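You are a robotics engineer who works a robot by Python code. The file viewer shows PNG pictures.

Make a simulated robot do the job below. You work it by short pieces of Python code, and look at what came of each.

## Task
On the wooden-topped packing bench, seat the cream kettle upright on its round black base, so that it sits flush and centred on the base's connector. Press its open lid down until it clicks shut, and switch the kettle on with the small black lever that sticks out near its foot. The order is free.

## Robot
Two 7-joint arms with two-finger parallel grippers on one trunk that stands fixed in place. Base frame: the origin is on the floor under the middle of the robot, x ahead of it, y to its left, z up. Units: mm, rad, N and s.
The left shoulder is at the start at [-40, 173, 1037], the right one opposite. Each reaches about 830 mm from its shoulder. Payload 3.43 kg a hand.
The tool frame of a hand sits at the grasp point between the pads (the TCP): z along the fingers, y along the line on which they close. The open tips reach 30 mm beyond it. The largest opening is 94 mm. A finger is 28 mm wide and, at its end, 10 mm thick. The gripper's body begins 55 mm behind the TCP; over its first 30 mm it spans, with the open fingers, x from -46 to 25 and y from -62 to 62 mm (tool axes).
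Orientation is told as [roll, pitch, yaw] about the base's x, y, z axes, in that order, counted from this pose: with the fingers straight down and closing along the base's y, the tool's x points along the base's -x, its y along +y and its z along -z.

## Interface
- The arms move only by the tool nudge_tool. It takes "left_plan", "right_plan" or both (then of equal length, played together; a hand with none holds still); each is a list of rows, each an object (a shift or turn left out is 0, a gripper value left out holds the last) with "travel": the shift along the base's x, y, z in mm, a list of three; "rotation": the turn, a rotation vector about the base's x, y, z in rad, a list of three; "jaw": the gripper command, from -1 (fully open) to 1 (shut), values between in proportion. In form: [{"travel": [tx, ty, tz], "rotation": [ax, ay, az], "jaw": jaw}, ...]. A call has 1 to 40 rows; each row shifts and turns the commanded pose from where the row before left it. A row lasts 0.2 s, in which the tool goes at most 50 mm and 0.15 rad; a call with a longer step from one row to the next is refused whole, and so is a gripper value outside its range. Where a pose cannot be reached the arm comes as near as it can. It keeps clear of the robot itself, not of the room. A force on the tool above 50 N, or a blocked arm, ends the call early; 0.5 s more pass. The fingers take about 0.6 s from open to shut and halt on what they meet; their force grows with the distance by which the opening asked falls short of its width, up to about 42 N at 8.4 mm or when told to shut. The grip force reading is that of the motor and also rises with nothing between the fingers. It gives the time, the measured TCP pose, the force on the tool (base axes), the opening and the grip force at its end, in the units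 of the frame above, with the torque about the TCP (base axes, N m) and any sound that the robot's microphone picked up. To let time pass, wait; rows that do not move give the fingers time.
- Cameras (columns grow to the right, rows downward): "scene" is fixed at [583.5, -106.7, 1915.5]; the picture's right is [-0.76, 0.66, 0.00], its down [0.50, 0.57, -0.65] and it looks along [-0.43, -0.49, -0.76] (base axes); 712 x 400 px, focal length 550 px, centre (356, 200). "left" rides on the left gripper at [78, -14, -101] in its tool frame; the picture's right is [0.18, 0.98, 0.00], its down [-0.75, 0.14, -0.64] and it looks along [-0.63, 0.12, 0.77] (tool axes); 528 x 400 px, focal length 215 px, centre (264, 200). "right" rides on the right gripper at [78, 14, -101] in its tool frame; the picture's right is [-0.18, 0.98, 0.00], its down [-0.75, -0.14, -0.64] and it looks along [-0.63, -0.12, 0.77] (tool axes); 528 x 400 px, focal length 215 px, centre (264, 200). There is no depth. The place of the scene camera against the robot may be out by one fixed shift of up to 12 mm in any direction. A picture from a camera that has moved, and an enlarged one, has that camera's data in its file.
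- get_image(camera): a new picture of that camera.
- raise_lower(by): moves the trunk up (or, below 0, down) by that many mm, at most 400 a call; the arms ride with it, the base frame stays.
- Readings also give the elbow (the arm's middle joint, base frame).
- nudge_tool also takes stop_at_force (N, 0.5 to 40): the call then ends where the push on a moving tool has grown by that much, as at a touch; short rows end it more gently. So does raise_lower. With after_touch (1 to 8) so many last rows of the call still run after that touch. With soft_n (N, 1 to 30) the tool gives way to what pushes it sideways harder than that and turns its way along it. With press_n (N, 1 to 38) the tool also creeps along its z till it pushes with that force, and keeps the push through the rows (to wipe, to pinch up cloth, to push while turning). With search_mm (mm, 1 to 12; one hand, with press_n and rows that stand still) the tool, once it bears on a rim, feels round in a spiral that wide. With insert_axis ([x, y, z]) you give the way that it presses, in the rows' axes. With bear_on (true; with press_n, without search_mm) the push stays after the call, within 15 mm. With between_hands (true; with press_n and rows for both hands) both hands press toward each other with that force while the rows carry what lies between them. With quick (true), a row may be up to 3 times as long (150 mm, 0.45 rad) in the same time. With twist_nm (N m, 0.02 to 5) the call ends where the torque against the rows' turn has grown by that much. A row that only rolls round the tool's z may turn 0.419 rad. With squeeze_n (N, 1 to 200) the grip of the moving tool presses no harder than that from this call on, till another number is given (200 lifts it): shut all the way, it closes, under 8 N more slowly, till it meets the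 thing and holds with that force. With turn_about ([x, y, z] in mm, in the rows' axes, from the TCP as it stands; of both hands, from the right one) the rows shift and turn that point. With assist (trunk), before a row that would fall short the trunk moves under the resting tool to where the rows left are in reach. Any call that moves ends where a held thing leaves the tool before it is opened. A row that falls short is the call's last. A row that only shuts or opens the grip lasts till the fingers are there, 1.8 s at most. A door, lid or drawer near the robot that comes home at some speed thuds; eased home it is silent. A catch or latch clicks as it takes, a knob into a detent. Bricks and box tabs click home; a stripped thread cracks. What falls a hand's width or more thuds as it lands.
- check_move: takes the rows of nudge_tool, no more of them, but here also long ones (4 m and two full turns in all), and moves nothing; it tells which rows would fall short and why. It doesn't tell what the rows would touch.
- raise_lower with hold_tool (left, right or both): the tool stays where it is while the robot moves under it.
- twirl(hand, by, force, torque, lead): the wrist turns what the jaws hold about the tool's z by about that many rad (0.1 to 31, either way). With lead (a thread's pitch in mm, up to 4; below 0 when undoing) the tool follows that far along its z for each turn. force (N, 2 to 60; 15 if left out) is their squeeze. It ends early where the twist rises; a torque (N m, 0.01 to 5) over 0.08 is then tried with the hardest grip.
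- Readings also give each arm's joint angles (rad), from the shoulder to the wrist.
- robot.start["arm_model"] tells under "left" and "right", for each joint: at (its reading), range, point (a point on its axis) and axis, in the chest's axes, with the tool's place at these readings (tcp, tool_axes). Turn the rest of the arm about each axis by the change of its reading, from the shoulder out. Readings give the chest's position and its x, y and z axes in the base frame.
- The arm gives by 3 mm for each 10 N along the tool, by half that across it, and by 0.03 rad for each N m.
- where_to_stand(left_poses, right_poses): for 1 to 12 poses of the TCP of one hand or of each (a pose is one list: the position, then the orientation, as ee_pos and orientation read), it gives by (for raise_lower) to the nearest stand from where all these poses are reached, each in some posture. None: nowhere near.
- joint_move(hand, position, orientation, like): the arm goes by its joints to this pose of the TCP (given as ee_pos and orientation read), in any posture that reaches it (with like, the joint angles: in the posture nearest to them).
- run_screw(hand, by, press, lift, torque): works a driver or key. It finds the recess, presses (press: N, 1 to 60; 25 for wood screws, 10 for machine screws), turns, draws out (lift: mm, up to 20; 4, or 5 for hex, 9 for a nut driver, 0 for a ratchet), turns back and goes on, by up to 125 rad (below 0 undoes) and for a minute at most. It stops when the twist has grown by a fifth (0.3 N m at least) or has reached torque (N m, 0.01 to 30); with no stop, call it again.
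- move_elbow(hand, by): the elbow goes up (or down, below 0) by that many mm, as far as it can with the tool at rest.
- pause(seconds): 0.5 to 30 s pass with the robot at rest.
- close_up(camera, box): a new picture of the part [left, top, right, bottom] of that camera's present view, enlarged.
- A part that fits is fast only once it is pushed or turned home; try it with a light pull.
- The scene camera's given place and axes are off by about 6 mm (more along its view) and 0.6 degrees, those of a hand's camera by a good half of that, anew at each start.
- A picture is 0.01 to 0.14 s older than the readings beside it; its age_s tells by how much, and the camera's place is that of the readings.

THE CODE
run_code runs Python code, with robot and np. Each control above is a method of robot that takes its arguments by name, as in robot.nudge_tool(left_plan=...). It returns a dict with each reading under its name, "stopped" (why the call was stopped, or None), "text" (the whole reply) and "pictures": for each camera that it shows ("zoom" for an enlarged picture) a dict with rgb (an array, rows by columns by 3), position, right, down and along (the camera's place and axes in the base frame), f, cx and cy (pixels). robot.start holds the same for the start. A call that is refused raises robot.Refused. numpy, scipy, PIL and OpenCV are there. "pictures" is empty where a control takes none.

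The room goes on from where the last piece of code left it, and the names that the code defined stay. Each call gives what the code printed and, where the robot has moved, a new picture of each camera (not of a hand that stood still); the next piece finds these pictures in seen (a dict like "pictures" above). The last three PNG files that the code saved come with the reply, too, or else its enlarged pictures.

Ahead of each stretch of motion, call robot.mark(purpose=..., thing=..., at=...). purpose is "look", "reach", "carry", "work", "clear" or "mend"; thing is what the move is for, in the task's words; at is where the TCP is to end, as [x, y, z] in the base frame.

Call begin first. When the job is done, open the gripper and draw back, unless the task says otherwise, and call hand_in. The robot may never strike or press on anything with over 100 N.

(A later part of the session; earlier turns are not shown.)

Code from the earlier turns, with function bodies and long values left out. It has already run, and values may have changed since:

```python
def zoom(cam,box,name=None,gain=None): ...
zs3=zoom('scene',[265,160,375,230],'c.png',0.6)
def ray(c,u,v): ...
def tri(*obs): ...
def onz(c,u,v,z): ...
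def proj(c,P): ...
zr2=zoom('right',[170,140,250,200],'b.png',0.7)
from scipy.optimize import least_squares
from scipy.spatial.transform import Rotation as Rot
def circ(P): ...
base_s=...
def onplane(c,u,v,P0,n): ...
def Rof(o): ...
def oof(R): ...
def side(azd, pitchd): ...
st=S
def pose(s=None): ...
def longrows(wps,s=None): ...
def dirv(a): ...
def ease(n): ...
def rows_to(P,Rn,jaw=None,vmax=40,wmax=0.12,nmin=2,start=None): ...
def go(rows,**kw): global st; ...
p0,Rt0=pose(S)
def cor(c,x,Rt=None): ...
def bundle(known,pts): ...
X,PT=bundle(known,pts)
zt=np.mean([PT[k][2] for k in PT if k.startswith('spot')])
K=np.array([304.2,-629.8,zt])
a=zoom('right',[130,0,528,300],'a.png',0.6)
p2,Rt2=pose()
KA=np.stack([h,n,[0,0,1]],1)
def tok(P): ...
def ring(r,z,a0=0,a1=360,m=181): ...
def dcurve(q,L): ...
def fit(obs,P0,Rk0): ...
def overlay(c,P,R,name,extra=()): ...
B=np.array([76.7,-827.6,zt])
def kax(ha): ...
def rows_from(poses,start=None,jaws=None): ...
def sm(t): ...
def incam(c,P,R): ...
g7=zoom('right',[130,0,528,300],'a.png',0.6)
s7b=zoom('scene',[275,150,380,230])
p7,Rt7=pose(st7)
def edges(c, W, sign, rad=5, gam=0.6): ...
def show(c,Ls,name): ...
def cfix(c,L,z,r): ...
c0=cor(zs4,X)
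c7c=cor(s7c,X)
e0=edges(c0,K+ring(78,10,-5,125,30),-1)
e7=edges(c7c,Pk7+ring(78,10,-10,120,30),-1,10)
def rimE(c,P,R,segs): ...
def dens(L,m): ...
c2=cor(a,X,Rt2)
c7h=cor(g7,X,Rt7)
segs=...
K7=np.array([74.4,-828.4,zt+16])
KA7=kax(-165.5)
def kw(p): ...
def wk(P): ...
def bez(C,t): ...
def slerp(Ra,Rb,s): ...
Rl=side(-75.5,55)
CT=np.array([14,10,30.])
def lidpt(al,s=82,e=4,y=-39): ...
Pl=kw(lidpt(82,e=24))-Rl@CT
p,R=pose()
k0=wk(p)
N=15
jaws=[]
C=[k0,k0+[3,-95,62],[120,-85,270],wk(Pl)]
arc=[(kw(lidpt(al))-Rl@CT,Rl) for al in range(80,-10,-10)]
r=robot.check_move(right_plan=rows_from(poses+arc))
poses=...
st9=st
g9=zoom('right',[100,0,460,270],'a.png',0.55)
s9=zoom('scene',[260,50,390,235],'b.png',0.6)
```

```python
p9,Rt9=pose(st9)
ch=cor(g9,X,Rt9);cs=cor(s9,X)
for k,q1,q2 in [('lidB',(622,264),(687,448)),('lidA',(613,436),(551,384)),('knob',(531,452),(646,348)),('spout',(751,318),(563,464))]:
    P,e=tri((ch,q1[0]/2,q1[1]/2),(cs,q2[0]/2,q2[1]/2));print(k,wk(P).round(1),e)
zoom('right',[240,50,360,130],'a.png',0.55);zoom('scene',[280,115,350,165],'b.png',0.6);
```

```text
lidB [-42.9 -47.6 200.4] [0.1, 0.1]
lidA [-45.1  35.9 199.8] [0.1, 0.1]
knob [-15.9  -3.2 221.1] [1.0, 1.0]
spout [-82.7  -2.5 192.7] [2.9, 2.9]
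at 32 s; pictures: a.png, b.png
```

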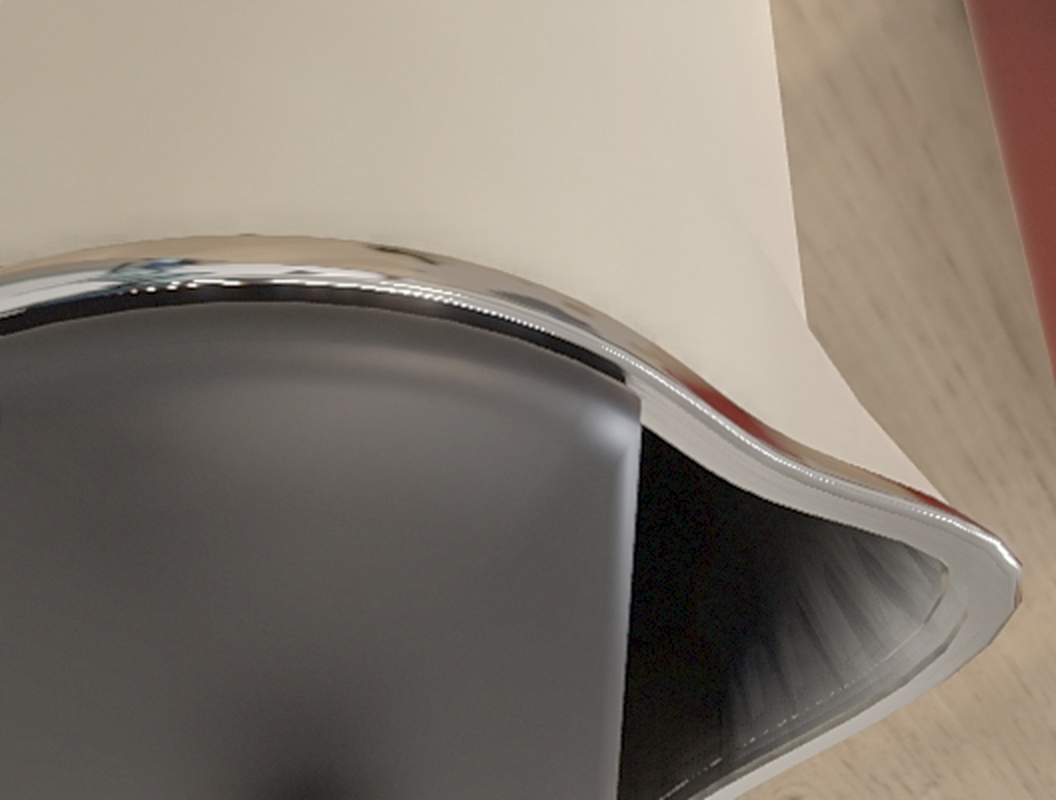

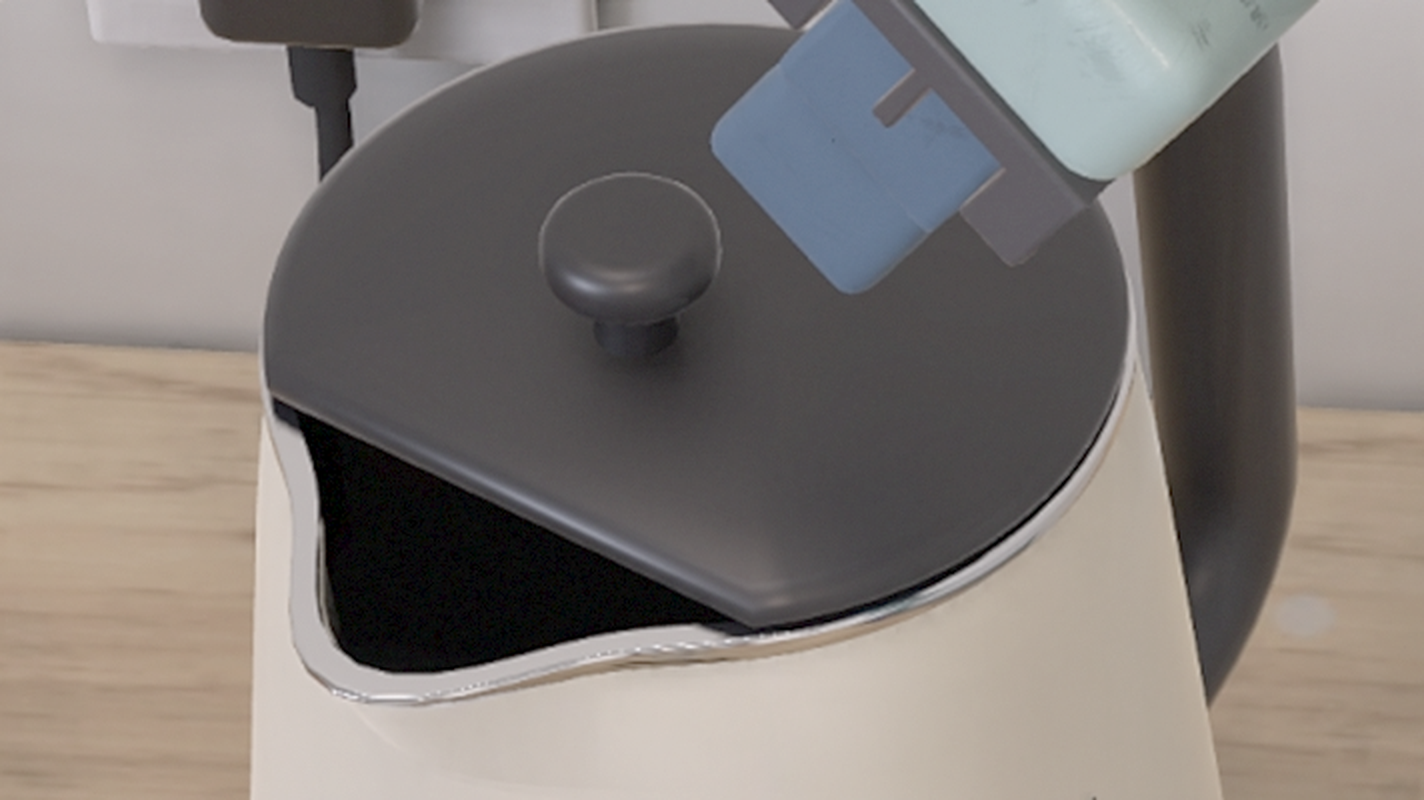

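```python
rows=[dict(travel=(KA7@[-1.3,0.3,-5]).tolist())]*4+[dict(travel=[0,0,-2.5])]*8+[dict(travel=[0,0,6]),dict(travel=(KA7@[0,-4,8]).tolist())]
robot.mark(purpose='work',thing='kettle lid',at=(pose()[0]+KA7@[-5,1,-29]).round(0).tolist())
go(rows,stop_at_force=10,after_touch=2);st10=st
print('tip',wk(pose()[0]+pose()[1]@CT).round(1))
zoom('right',[240,50,360,130],'a.png',0.55);zoom('scene',[280,115,350,165],'b.png',0.6);s10=zoom('scene',[278,180,358,230],'c.png',0.4)
```

```text
t: 35.5
right_ee_pos: [73.8, -779.8, 1145.2]
right_orientation: [-0.002, -0.611, -1.319]
right_wrist_force: [-0.2, 0.5, -0.2]
right_torque: [0.02, 0.01, 0.02]
right_grip_width: 0.0
right_grip_force: 32.9
right_joint angles: [0.714, 0.297, -1.042, 1.072, 0.621, 0.99, -0.391]
right_elbow: [50.1, -369.1, 1282.1]
right joints allow a turn about the tool's z of: [3.491, -2.793]
a touch in row 11; it went on from row 13
trunk travel left (down, up): [-312.0, 23.0]
chest position: [-69.1, -0.3, 1042.3]
chest axes: [[0.9943, 0.0, -0.1067], [0.0, 1.0, 0.0001], [0.1067, -0.0001, 0.9943]]
tip [-21.5 -41.4 218.2]
at 36 s; pictures: scene, right, a.png, b.png, c.png
```

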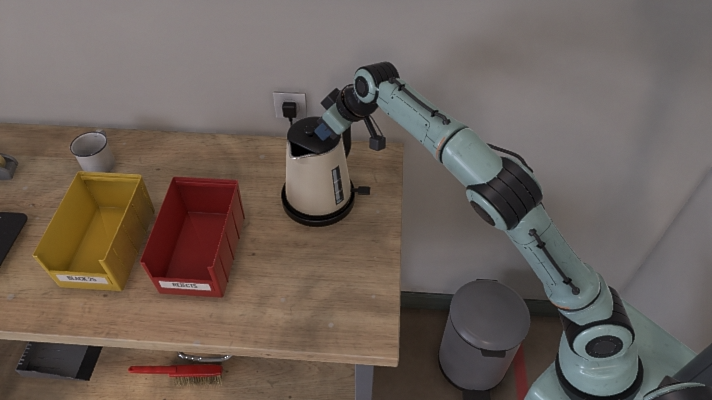

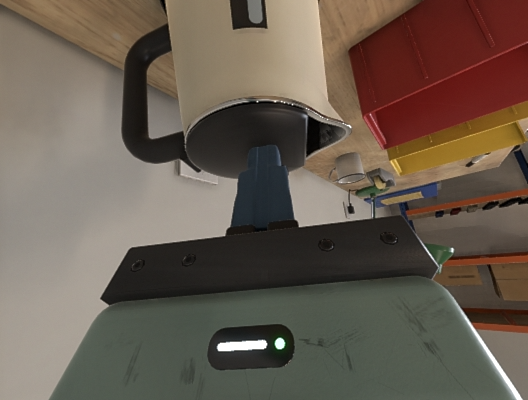

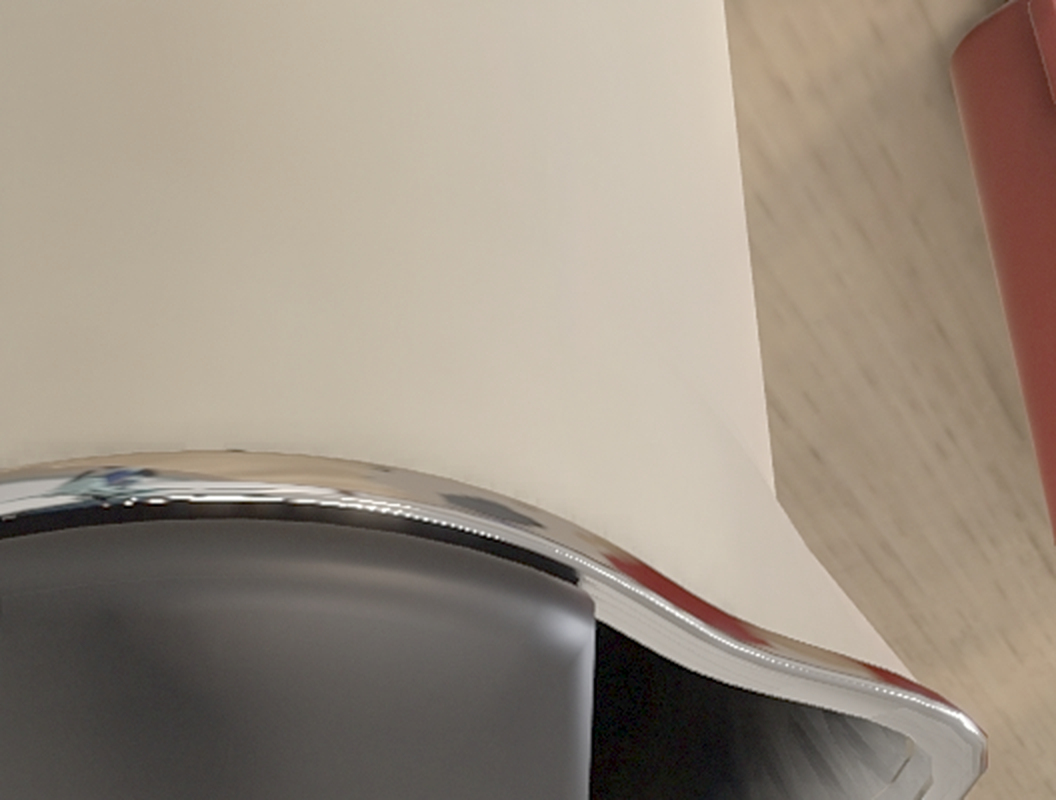

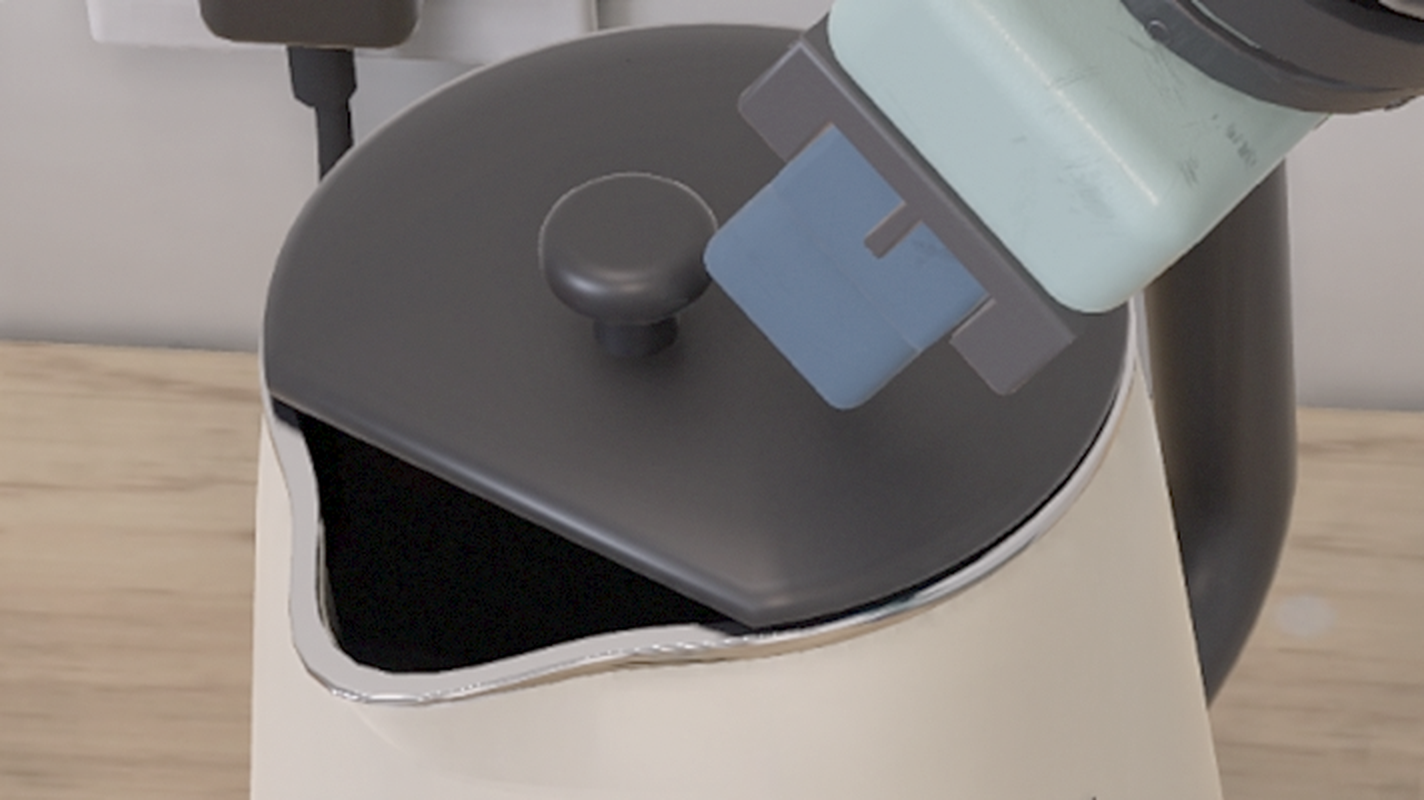

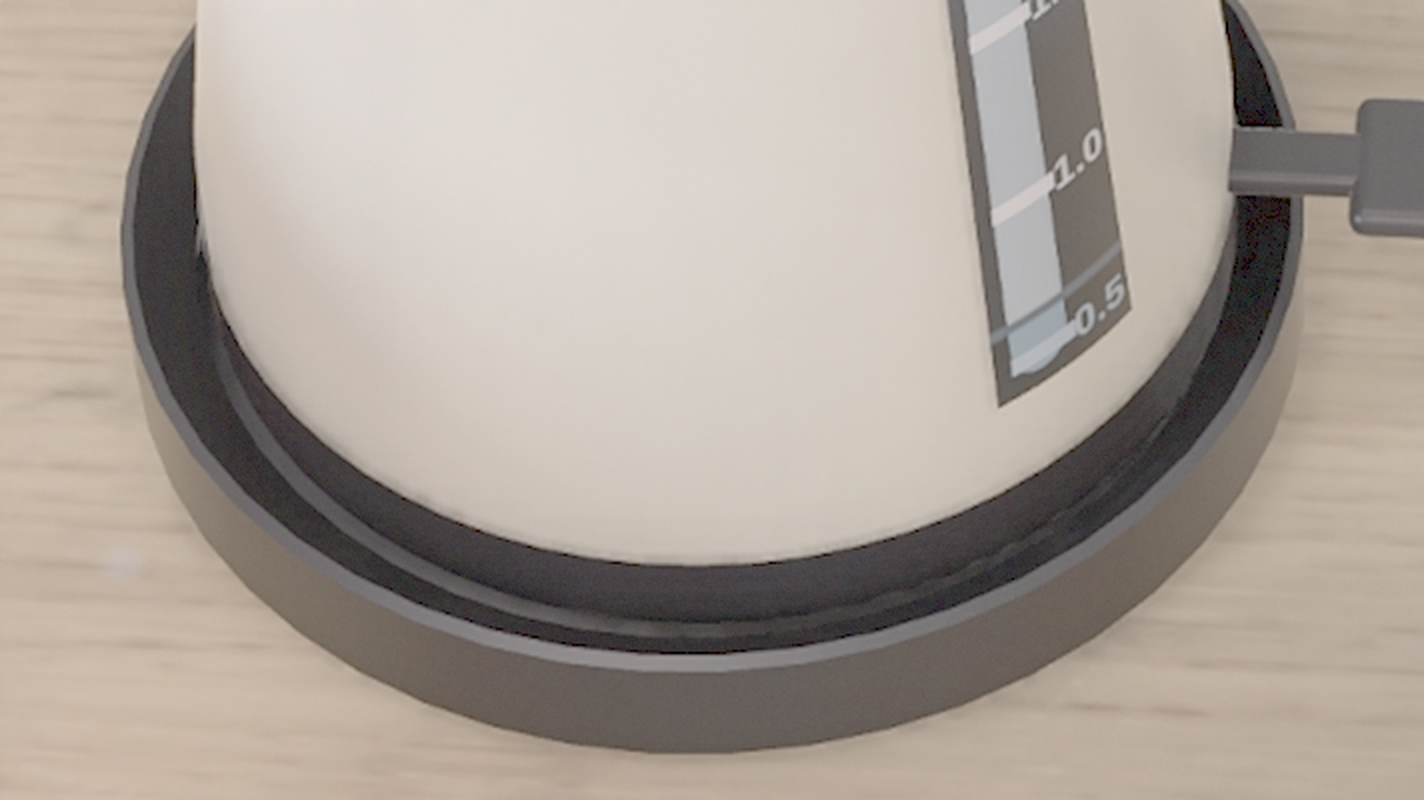

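```python
CL=np.array([14,0,30.]);Rv=side(-50,55)
cb=cor(s7b,X);LV=onz(cb,1086/2,399/2,K7[2]+23);print('lever',LV.round(1),wk(LV).round(1))
p,R=pose();k0=wk(p+R@CL);k1=wk(LV)+[0,0,18]
C=[k0,[5,-140,240],[70,-125,150],k1];N=15;poses=[]
for i in range(1,N+1):
    s=sm(i/N);q=bez(C,s);Rn=slerp(R,Rv,s);P=kw(q)-Rn@CL;poses.append((P,Rn))
    u=wk(P+Rn@[-14,0,30]);print(q.round(0),round(np.hypot(*u[:2])),round(u[2]))
r=robot.check_move(right_plan=rows_from(poses)+[dict(travel=[0,0,-40])]);print(r['text'])
if 'every row' in r['text']:
    robot.mark(purpose='reach',thing='small black lever',at=poses[-1][0].round(0).tolist())
    go(rows_from(poses));st11=st
    print('tip',wk(pose()[0]+pose()[1]@CL).round(1))
    g11=zoom('right',[140,50,390,230],'a.png',0.5);s11=zoom('scene',[275,150,400,230],'b.png',0.6)
```

```text
lever [  -5.  -747.4  917.4] [ 56.6 -98.3  23. ]
[-11. -45. 219.] 25 235
[ -9. -55. 221.] 33 237
[ -5. -69. 221.] 46 238
[  1. -83. 220.] 61 236
[  9. -97. 214.] 74 230
[  18. -108.  204.] 86 220
[  29. -115.  188.] 95 204
[  39. -118.  168.] 101 184
[  47. -118.  145.] 104 161
[  53. -115.  120.] 104 136
[  57. -111.   96.] 102 112
[  58. -106.   74.] 98 90
[  58. -102.   57.] 95 73
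[ 57. -99.  45.] 92 61
[ 57. -98.  41.] 91 57
every row is in reach
t: 38.9
right_ee_pos: [-9.1, -742.1, 968.4]
right_orientation: [0.009, -0.605, -0.877]
right_wrist_force: [-0.3, -0.1, -0.2]
right_torque: [-0.02, -0.02, 0.01]
right_grip_width: 0.0
right_grip_force: 32.3
right_joint angles: [1.033, 0.414, -0.915, 1.553, 1.306, 0.983, -1.599]
right_elbow: [37.4, -405.2, 1252.1]
right joints allow a turn about the tool's z of: [4.538, -1.396]
trunk travel left (down, up): [-312.0, 23.0]
chest position: [-69.1, -0.1, 1042.3]
chest axes: [[0.9943, 0.0, -0.1067], [0.0, 1.0, 0.0], [0.1067, 0.0, 0.9943]]
tip [ 56.6 -99.6  41.4]
at 39 s; pictures: scene, right, a.png, b.png
```

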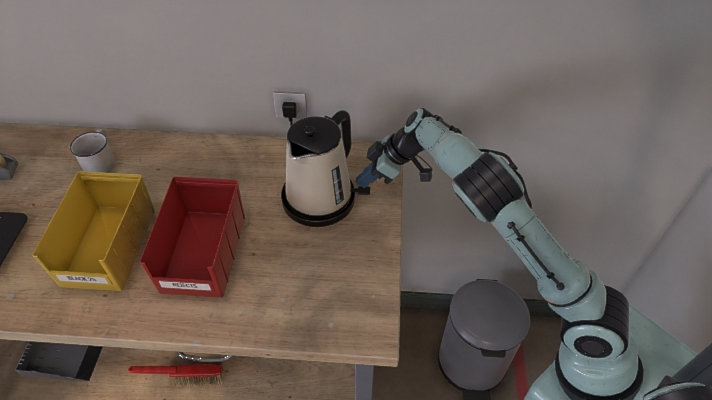

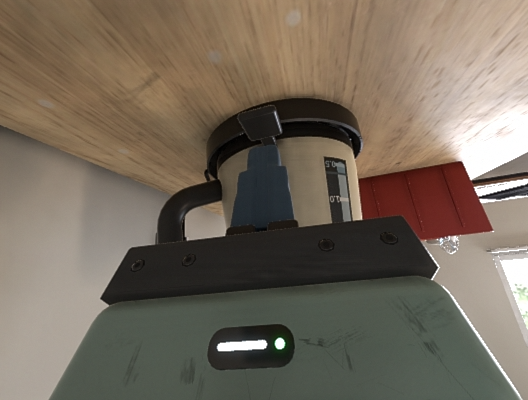

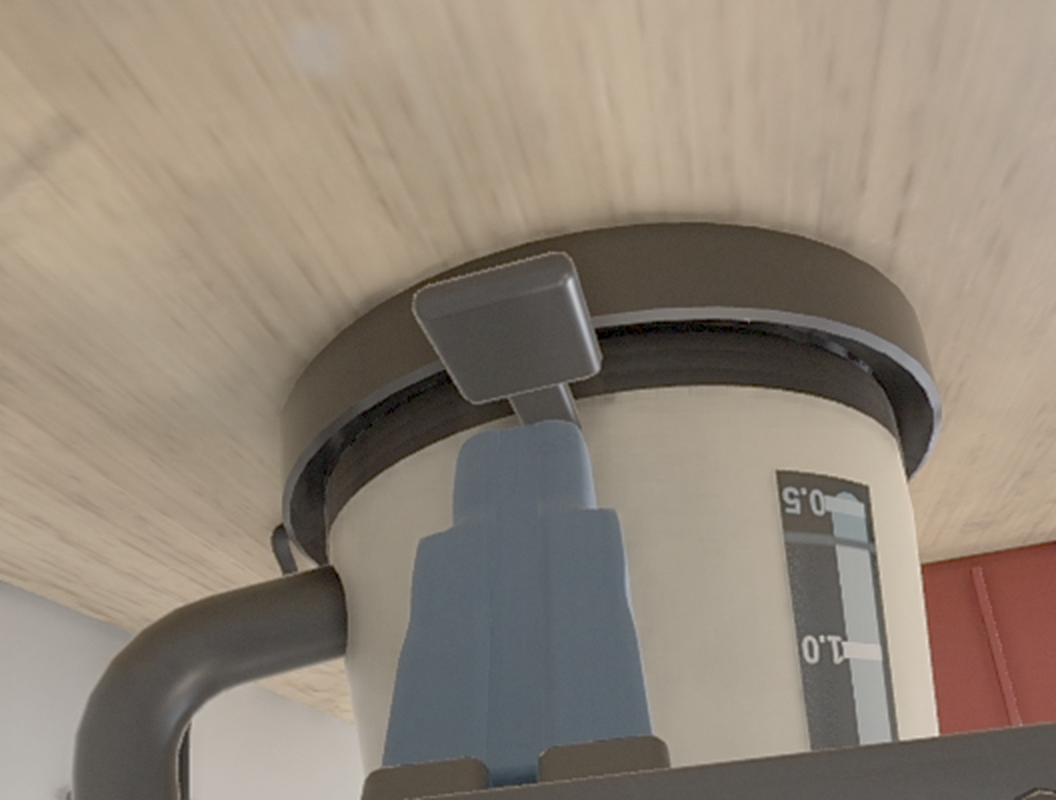

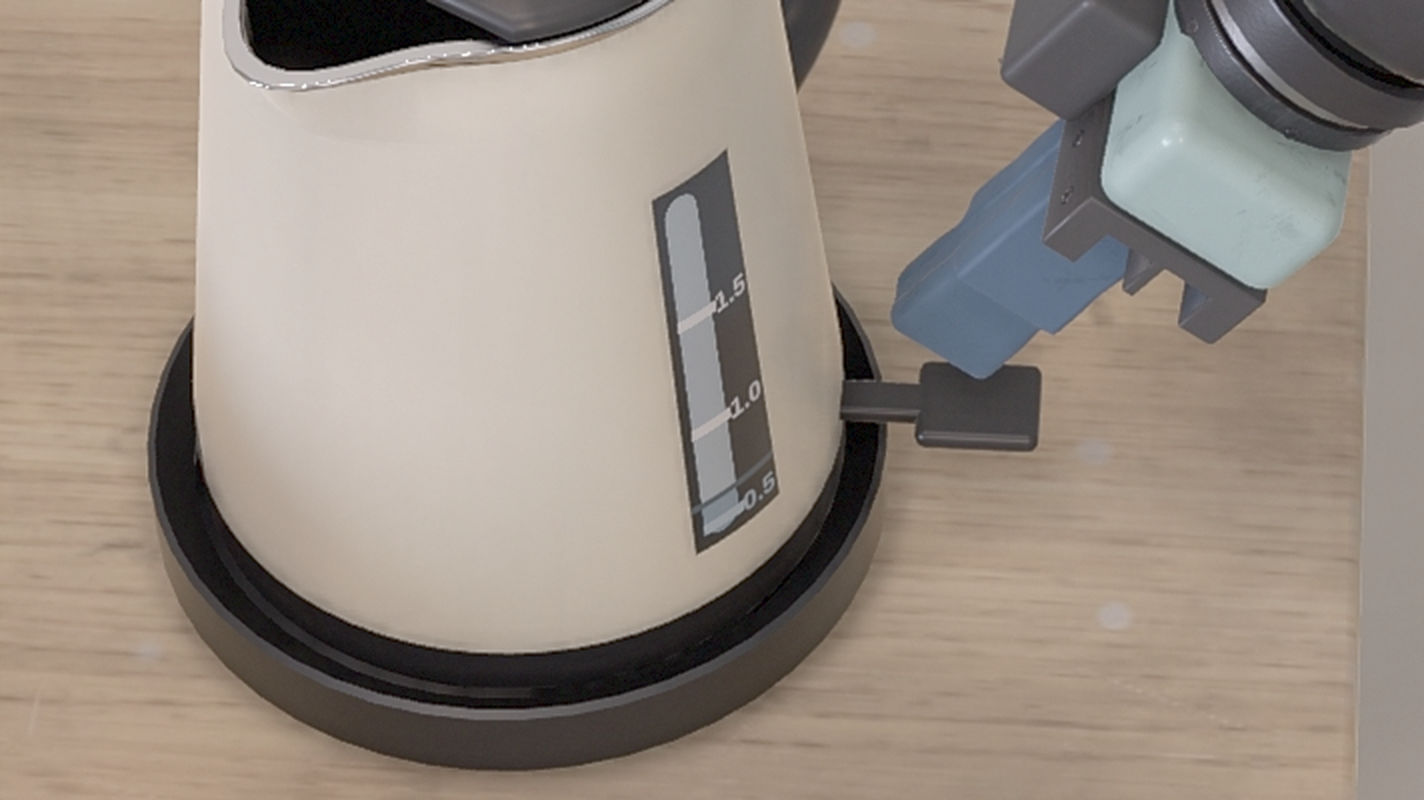

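```python
p11,Rt11=pose(st11);ch=cor(g11,X,Rt11);cs=cor(s11,X)
print('paddle',wk(tri((ch,512/2,342/2),(cs,980/2,399/2))[0]).round(1))
band=[(331,525),(365,485),(420,450),(470,428),(600,396),(700,386),(790,391),(860,412),(895,437)]
brim=[(283,505),(305,452),(360,405),(430,365),(600,317),(720,306),(820,314),(890,342),(935,390),(941,420)]
for z in (24,26,28): print('band',z,cfix(ch,np.array(band)/2,zt+z,78.5).round(1),cfix(c7c,e7,zt+z,78.5).round(1))
for z in (19,21,23): print('base rim',z,cfix(ch,np.array(brim)/2,zt+z,90.3).round(1),cfix(cor(zs3,X),np.array(base_s)/2,zt+z,90.3).round(1))
rows=[dict(travel=[0,0,-4.5])]*3+[dict(travel=[0,0,-2])]*13+[dict(travel=[0,0,10]),dict(travel=[-2,2,14])]
robot.mark(purpose='work',thing='small black lever',at=(p11-[0,0,32]).round(0).tolist())
go(rows,stop_at_force=10,after_touch=2);st12=st
print('tip',wk(pose()[0]+pose()[1]@CL).round(1))
g12=zoom('right',[140,50,390,230],'a.png',0.5);s12=zoom('scene',[275,150,400,230],'b.png',0.6)
```

```text
paddle [ 56. -97.  23.]
band 24 [  84.7 -836.2] [  72.9 -830.7]
band 26 [  82.7 -833.9] [  73.8 -829.4]
band 28 [  80.6 -831.5] [  74.7 -828.1]
base rim 19 [  80.  -829.5] [  75.9 -828.2]
base rim 21 [  77.8 -827.9] [  76.8 -826.8]
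base rim 23 [  76.2 -826.1] [  77.8 -825.5]
t: 42.9
right_ee_pos: [-12.1, -741.1, 966.1]
right_orientation: [0.01, -0.611, -0.877]
right_wrist_force: [0.9, 0.2, -0.1]
right_torque: [0.01, 0.01, 0.0]
right_grip_width: 0.0
right_grip_force: 32.6
right_joint angles: [1.051, 0.41, -0.897, 1.562, 1.314, 0.979, -1.618]
right_elbow: [35.3, -406.7, 1251.5]
right joints allow a turn about the tool's z of: [4.538, -1.396]
a touch in row 13; it went on from row 17
trunk travel left (down, up): [-312.0, 23.0]
chest position: [-69.2, -0.1, 1042.3]
chest axes: [[0.9943, 0.0, -0.1066], [0.0, 1.0, 0.0], [0.1066, 0.0, 0.9943]]
heard: click
tip [  59.2 -101.1   39.1]
at 43 s; pictures: scene, a.png, b.png
```

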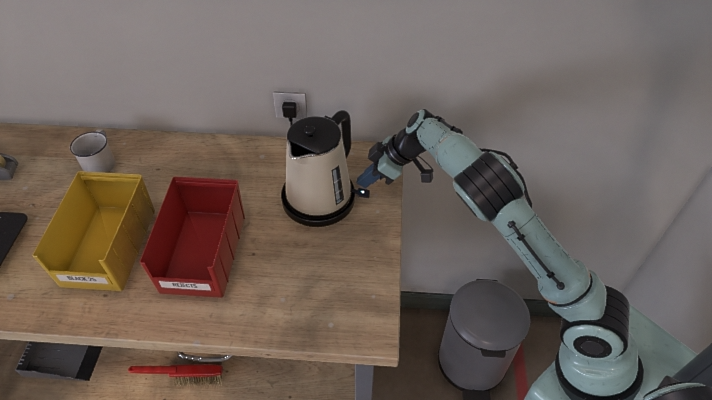

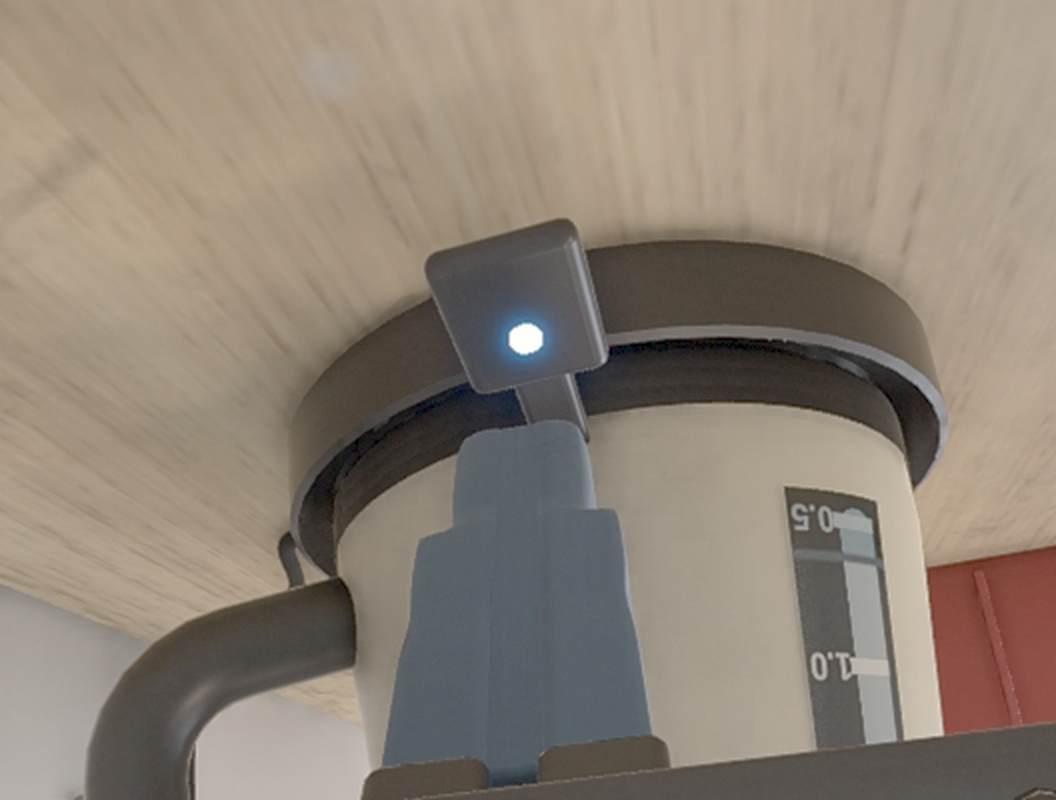

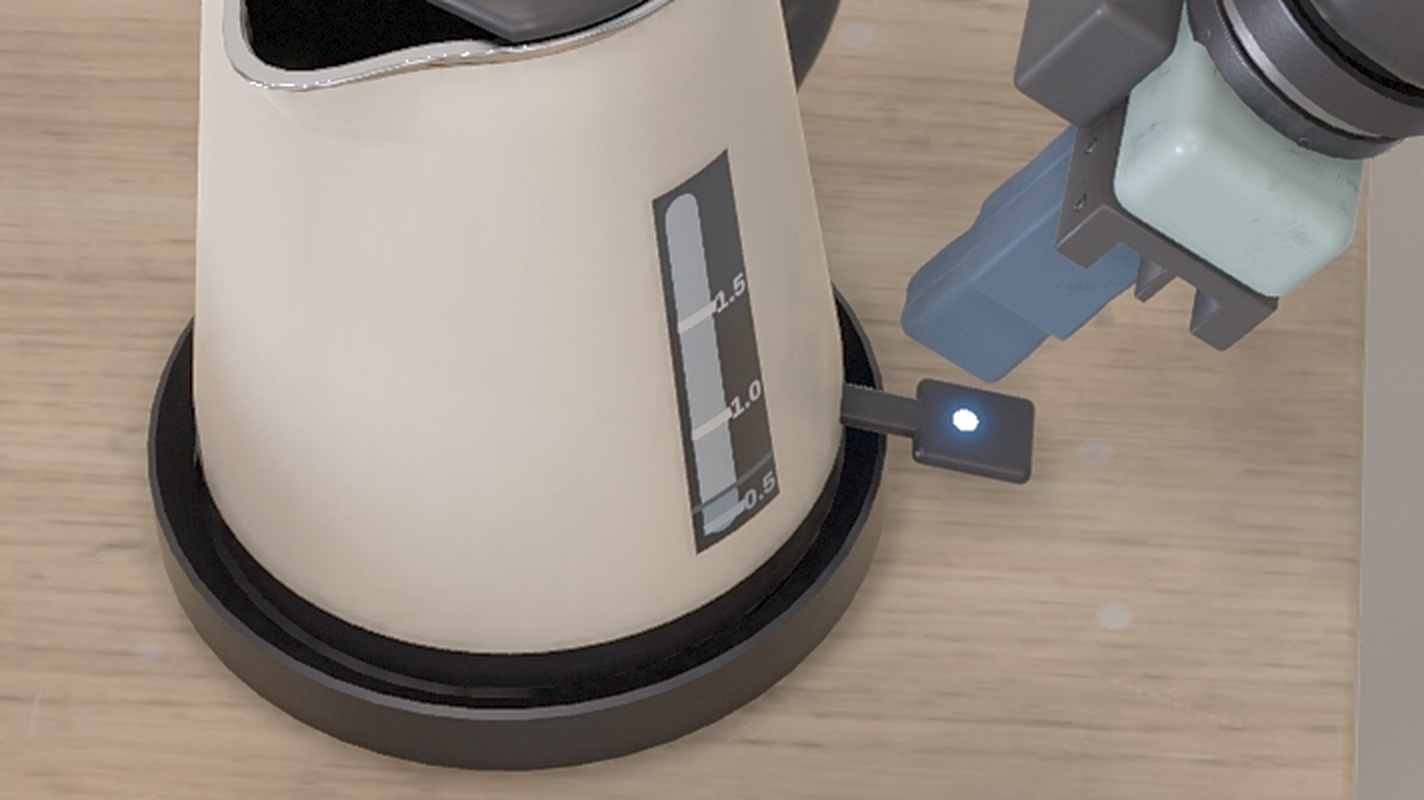

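```python
def fitring(obs,x0):
    def W(x): return x[:3]+ring(x[5],0,m=721)@Rot.from_rotvec([x[3]/100,x[4]/100,0]).as_matrix().T
    def res(x):
        w=W(x);r=[]
        for c,L in obs:
            Q=proj(c,w);s=np.linalg.norm(x[:3]-c['position'])/c['f'];r+=[dcurve(q,Q)*s for q in L]
        return np.array(r)
    s=least_squares(res,np.array(x0,float));print((s.x-np.r_[B,0,0,0]).round(2),'rms',np.sqrt((s.fun**2).mean()).round(2));return s.x
ch=cor(g11,X,Rt11)
xb=fitring([(ch,np.array(band)/2),(c7c,e7)],[76,-828,zt+30,0,0,79])
xr=fitring([(ch,np.array(brim)/2),(cor(zs3,X),np.array(base_s)/2)],[76,-828,zt+22,0,0,90])
print('band minus base rim',(xb-xr).round(2))
x0=fitring([(cor(zr2,X,Rt0),np.array([(400,368),(480,359),(560,364),(650,386),(740,429),(820,495),(880,570),(915,640)])/2),(c0,e0)],[304,-630,zt+12,0,0,79])
```

```text
[-0.99  1.81 32.05  1.14  1.29 79.13] rms 0.23
[ 0.29  0.45 21.09  0.2   1.13 90.34] rms 0.49
band minus base rim [ -1.28   1.36  10.96   0.94   0.15 -11.21]
[ 2.2788e+02  1.9971e+02  1.6330e+01  1.9400e+00 -1.3000e-01  7.8520e+01] rms 0.3
at 43 s; pictures: none, as the robot has not moved
```

```python
p,R=pose();P=p+[-50,120,140]
rows=rows_to(P,R,vmax=35)
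for r_ in rows[3:]: r_['jaw']=-1.0
r=robot.check_move(right_plan=rows);print(r['text'])
if 'every row' in r['text']:
    robot.mark(purpose='clear',thing='cream kettle',at=P.round(0).tolist())
    go(rows)
    zoom('scene',[260,95,390,235],'a.png',0.6)
```

```text
every row is in reach
t: 45.3
right_ee_pos: [-61.2, -620.6, 1105.7]
right_orientation: [0.004, -0.609, -0.871]
right_wrist_force: [0.9, -0.9, -0.2]
right_torque: [-0.01, -0.04, -0.01]
right_grip_width: 93.9
right_grip_force: 0.0
right_joint angles: [0.932, -0.26, -0.864, 1.81, 0.623, 0.913, -1.285]
right_elbow: [-64.3, -252.9, 1351.3]
right joints allow a turn about the tool's z of: [4.363, -3.142]
trunk travel left (down, up): [-312.0, 23.0]
chest position: [-69.1, -0.1, 1042.3]
chest axes: [[0.9943, 0.0, -0.1067], [0.0, 1.0, 0.0], [0.1067, 0.0, 0.9943]]
at 45 s; pictures: scene, right, a.png
```

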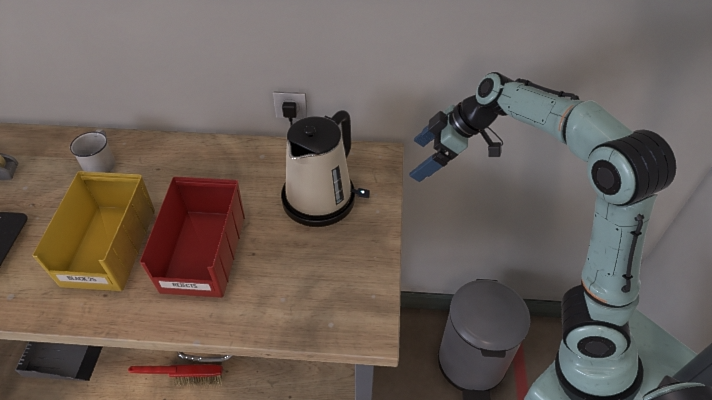

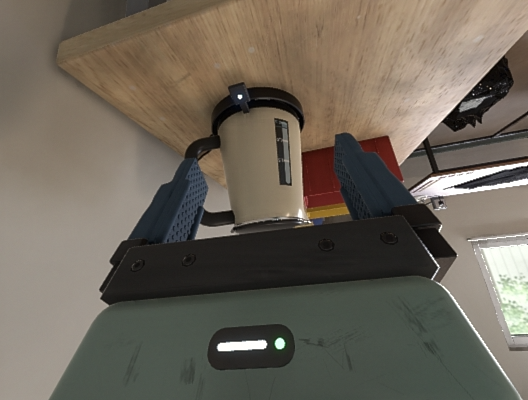

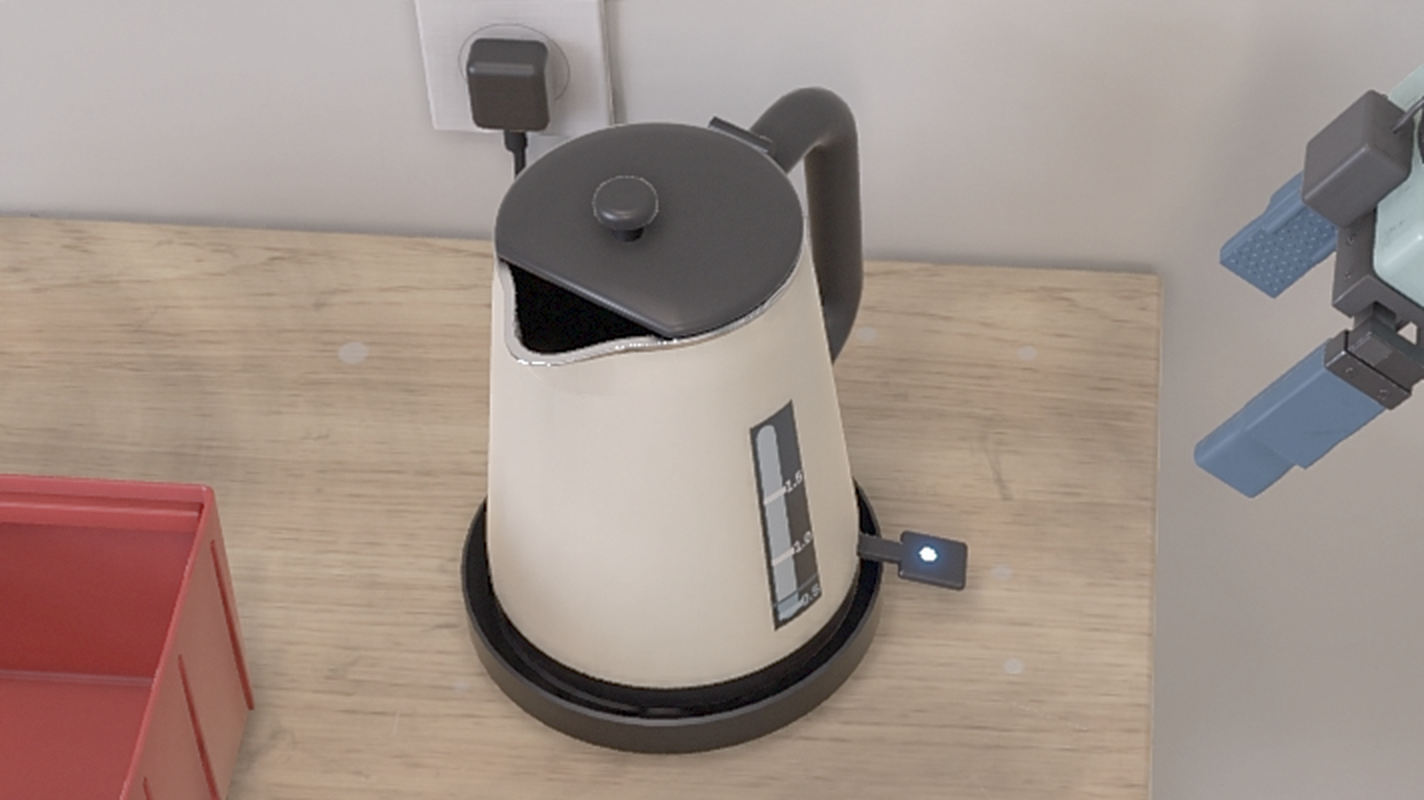

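Request:
hand_in()

```text
Handed in.
```

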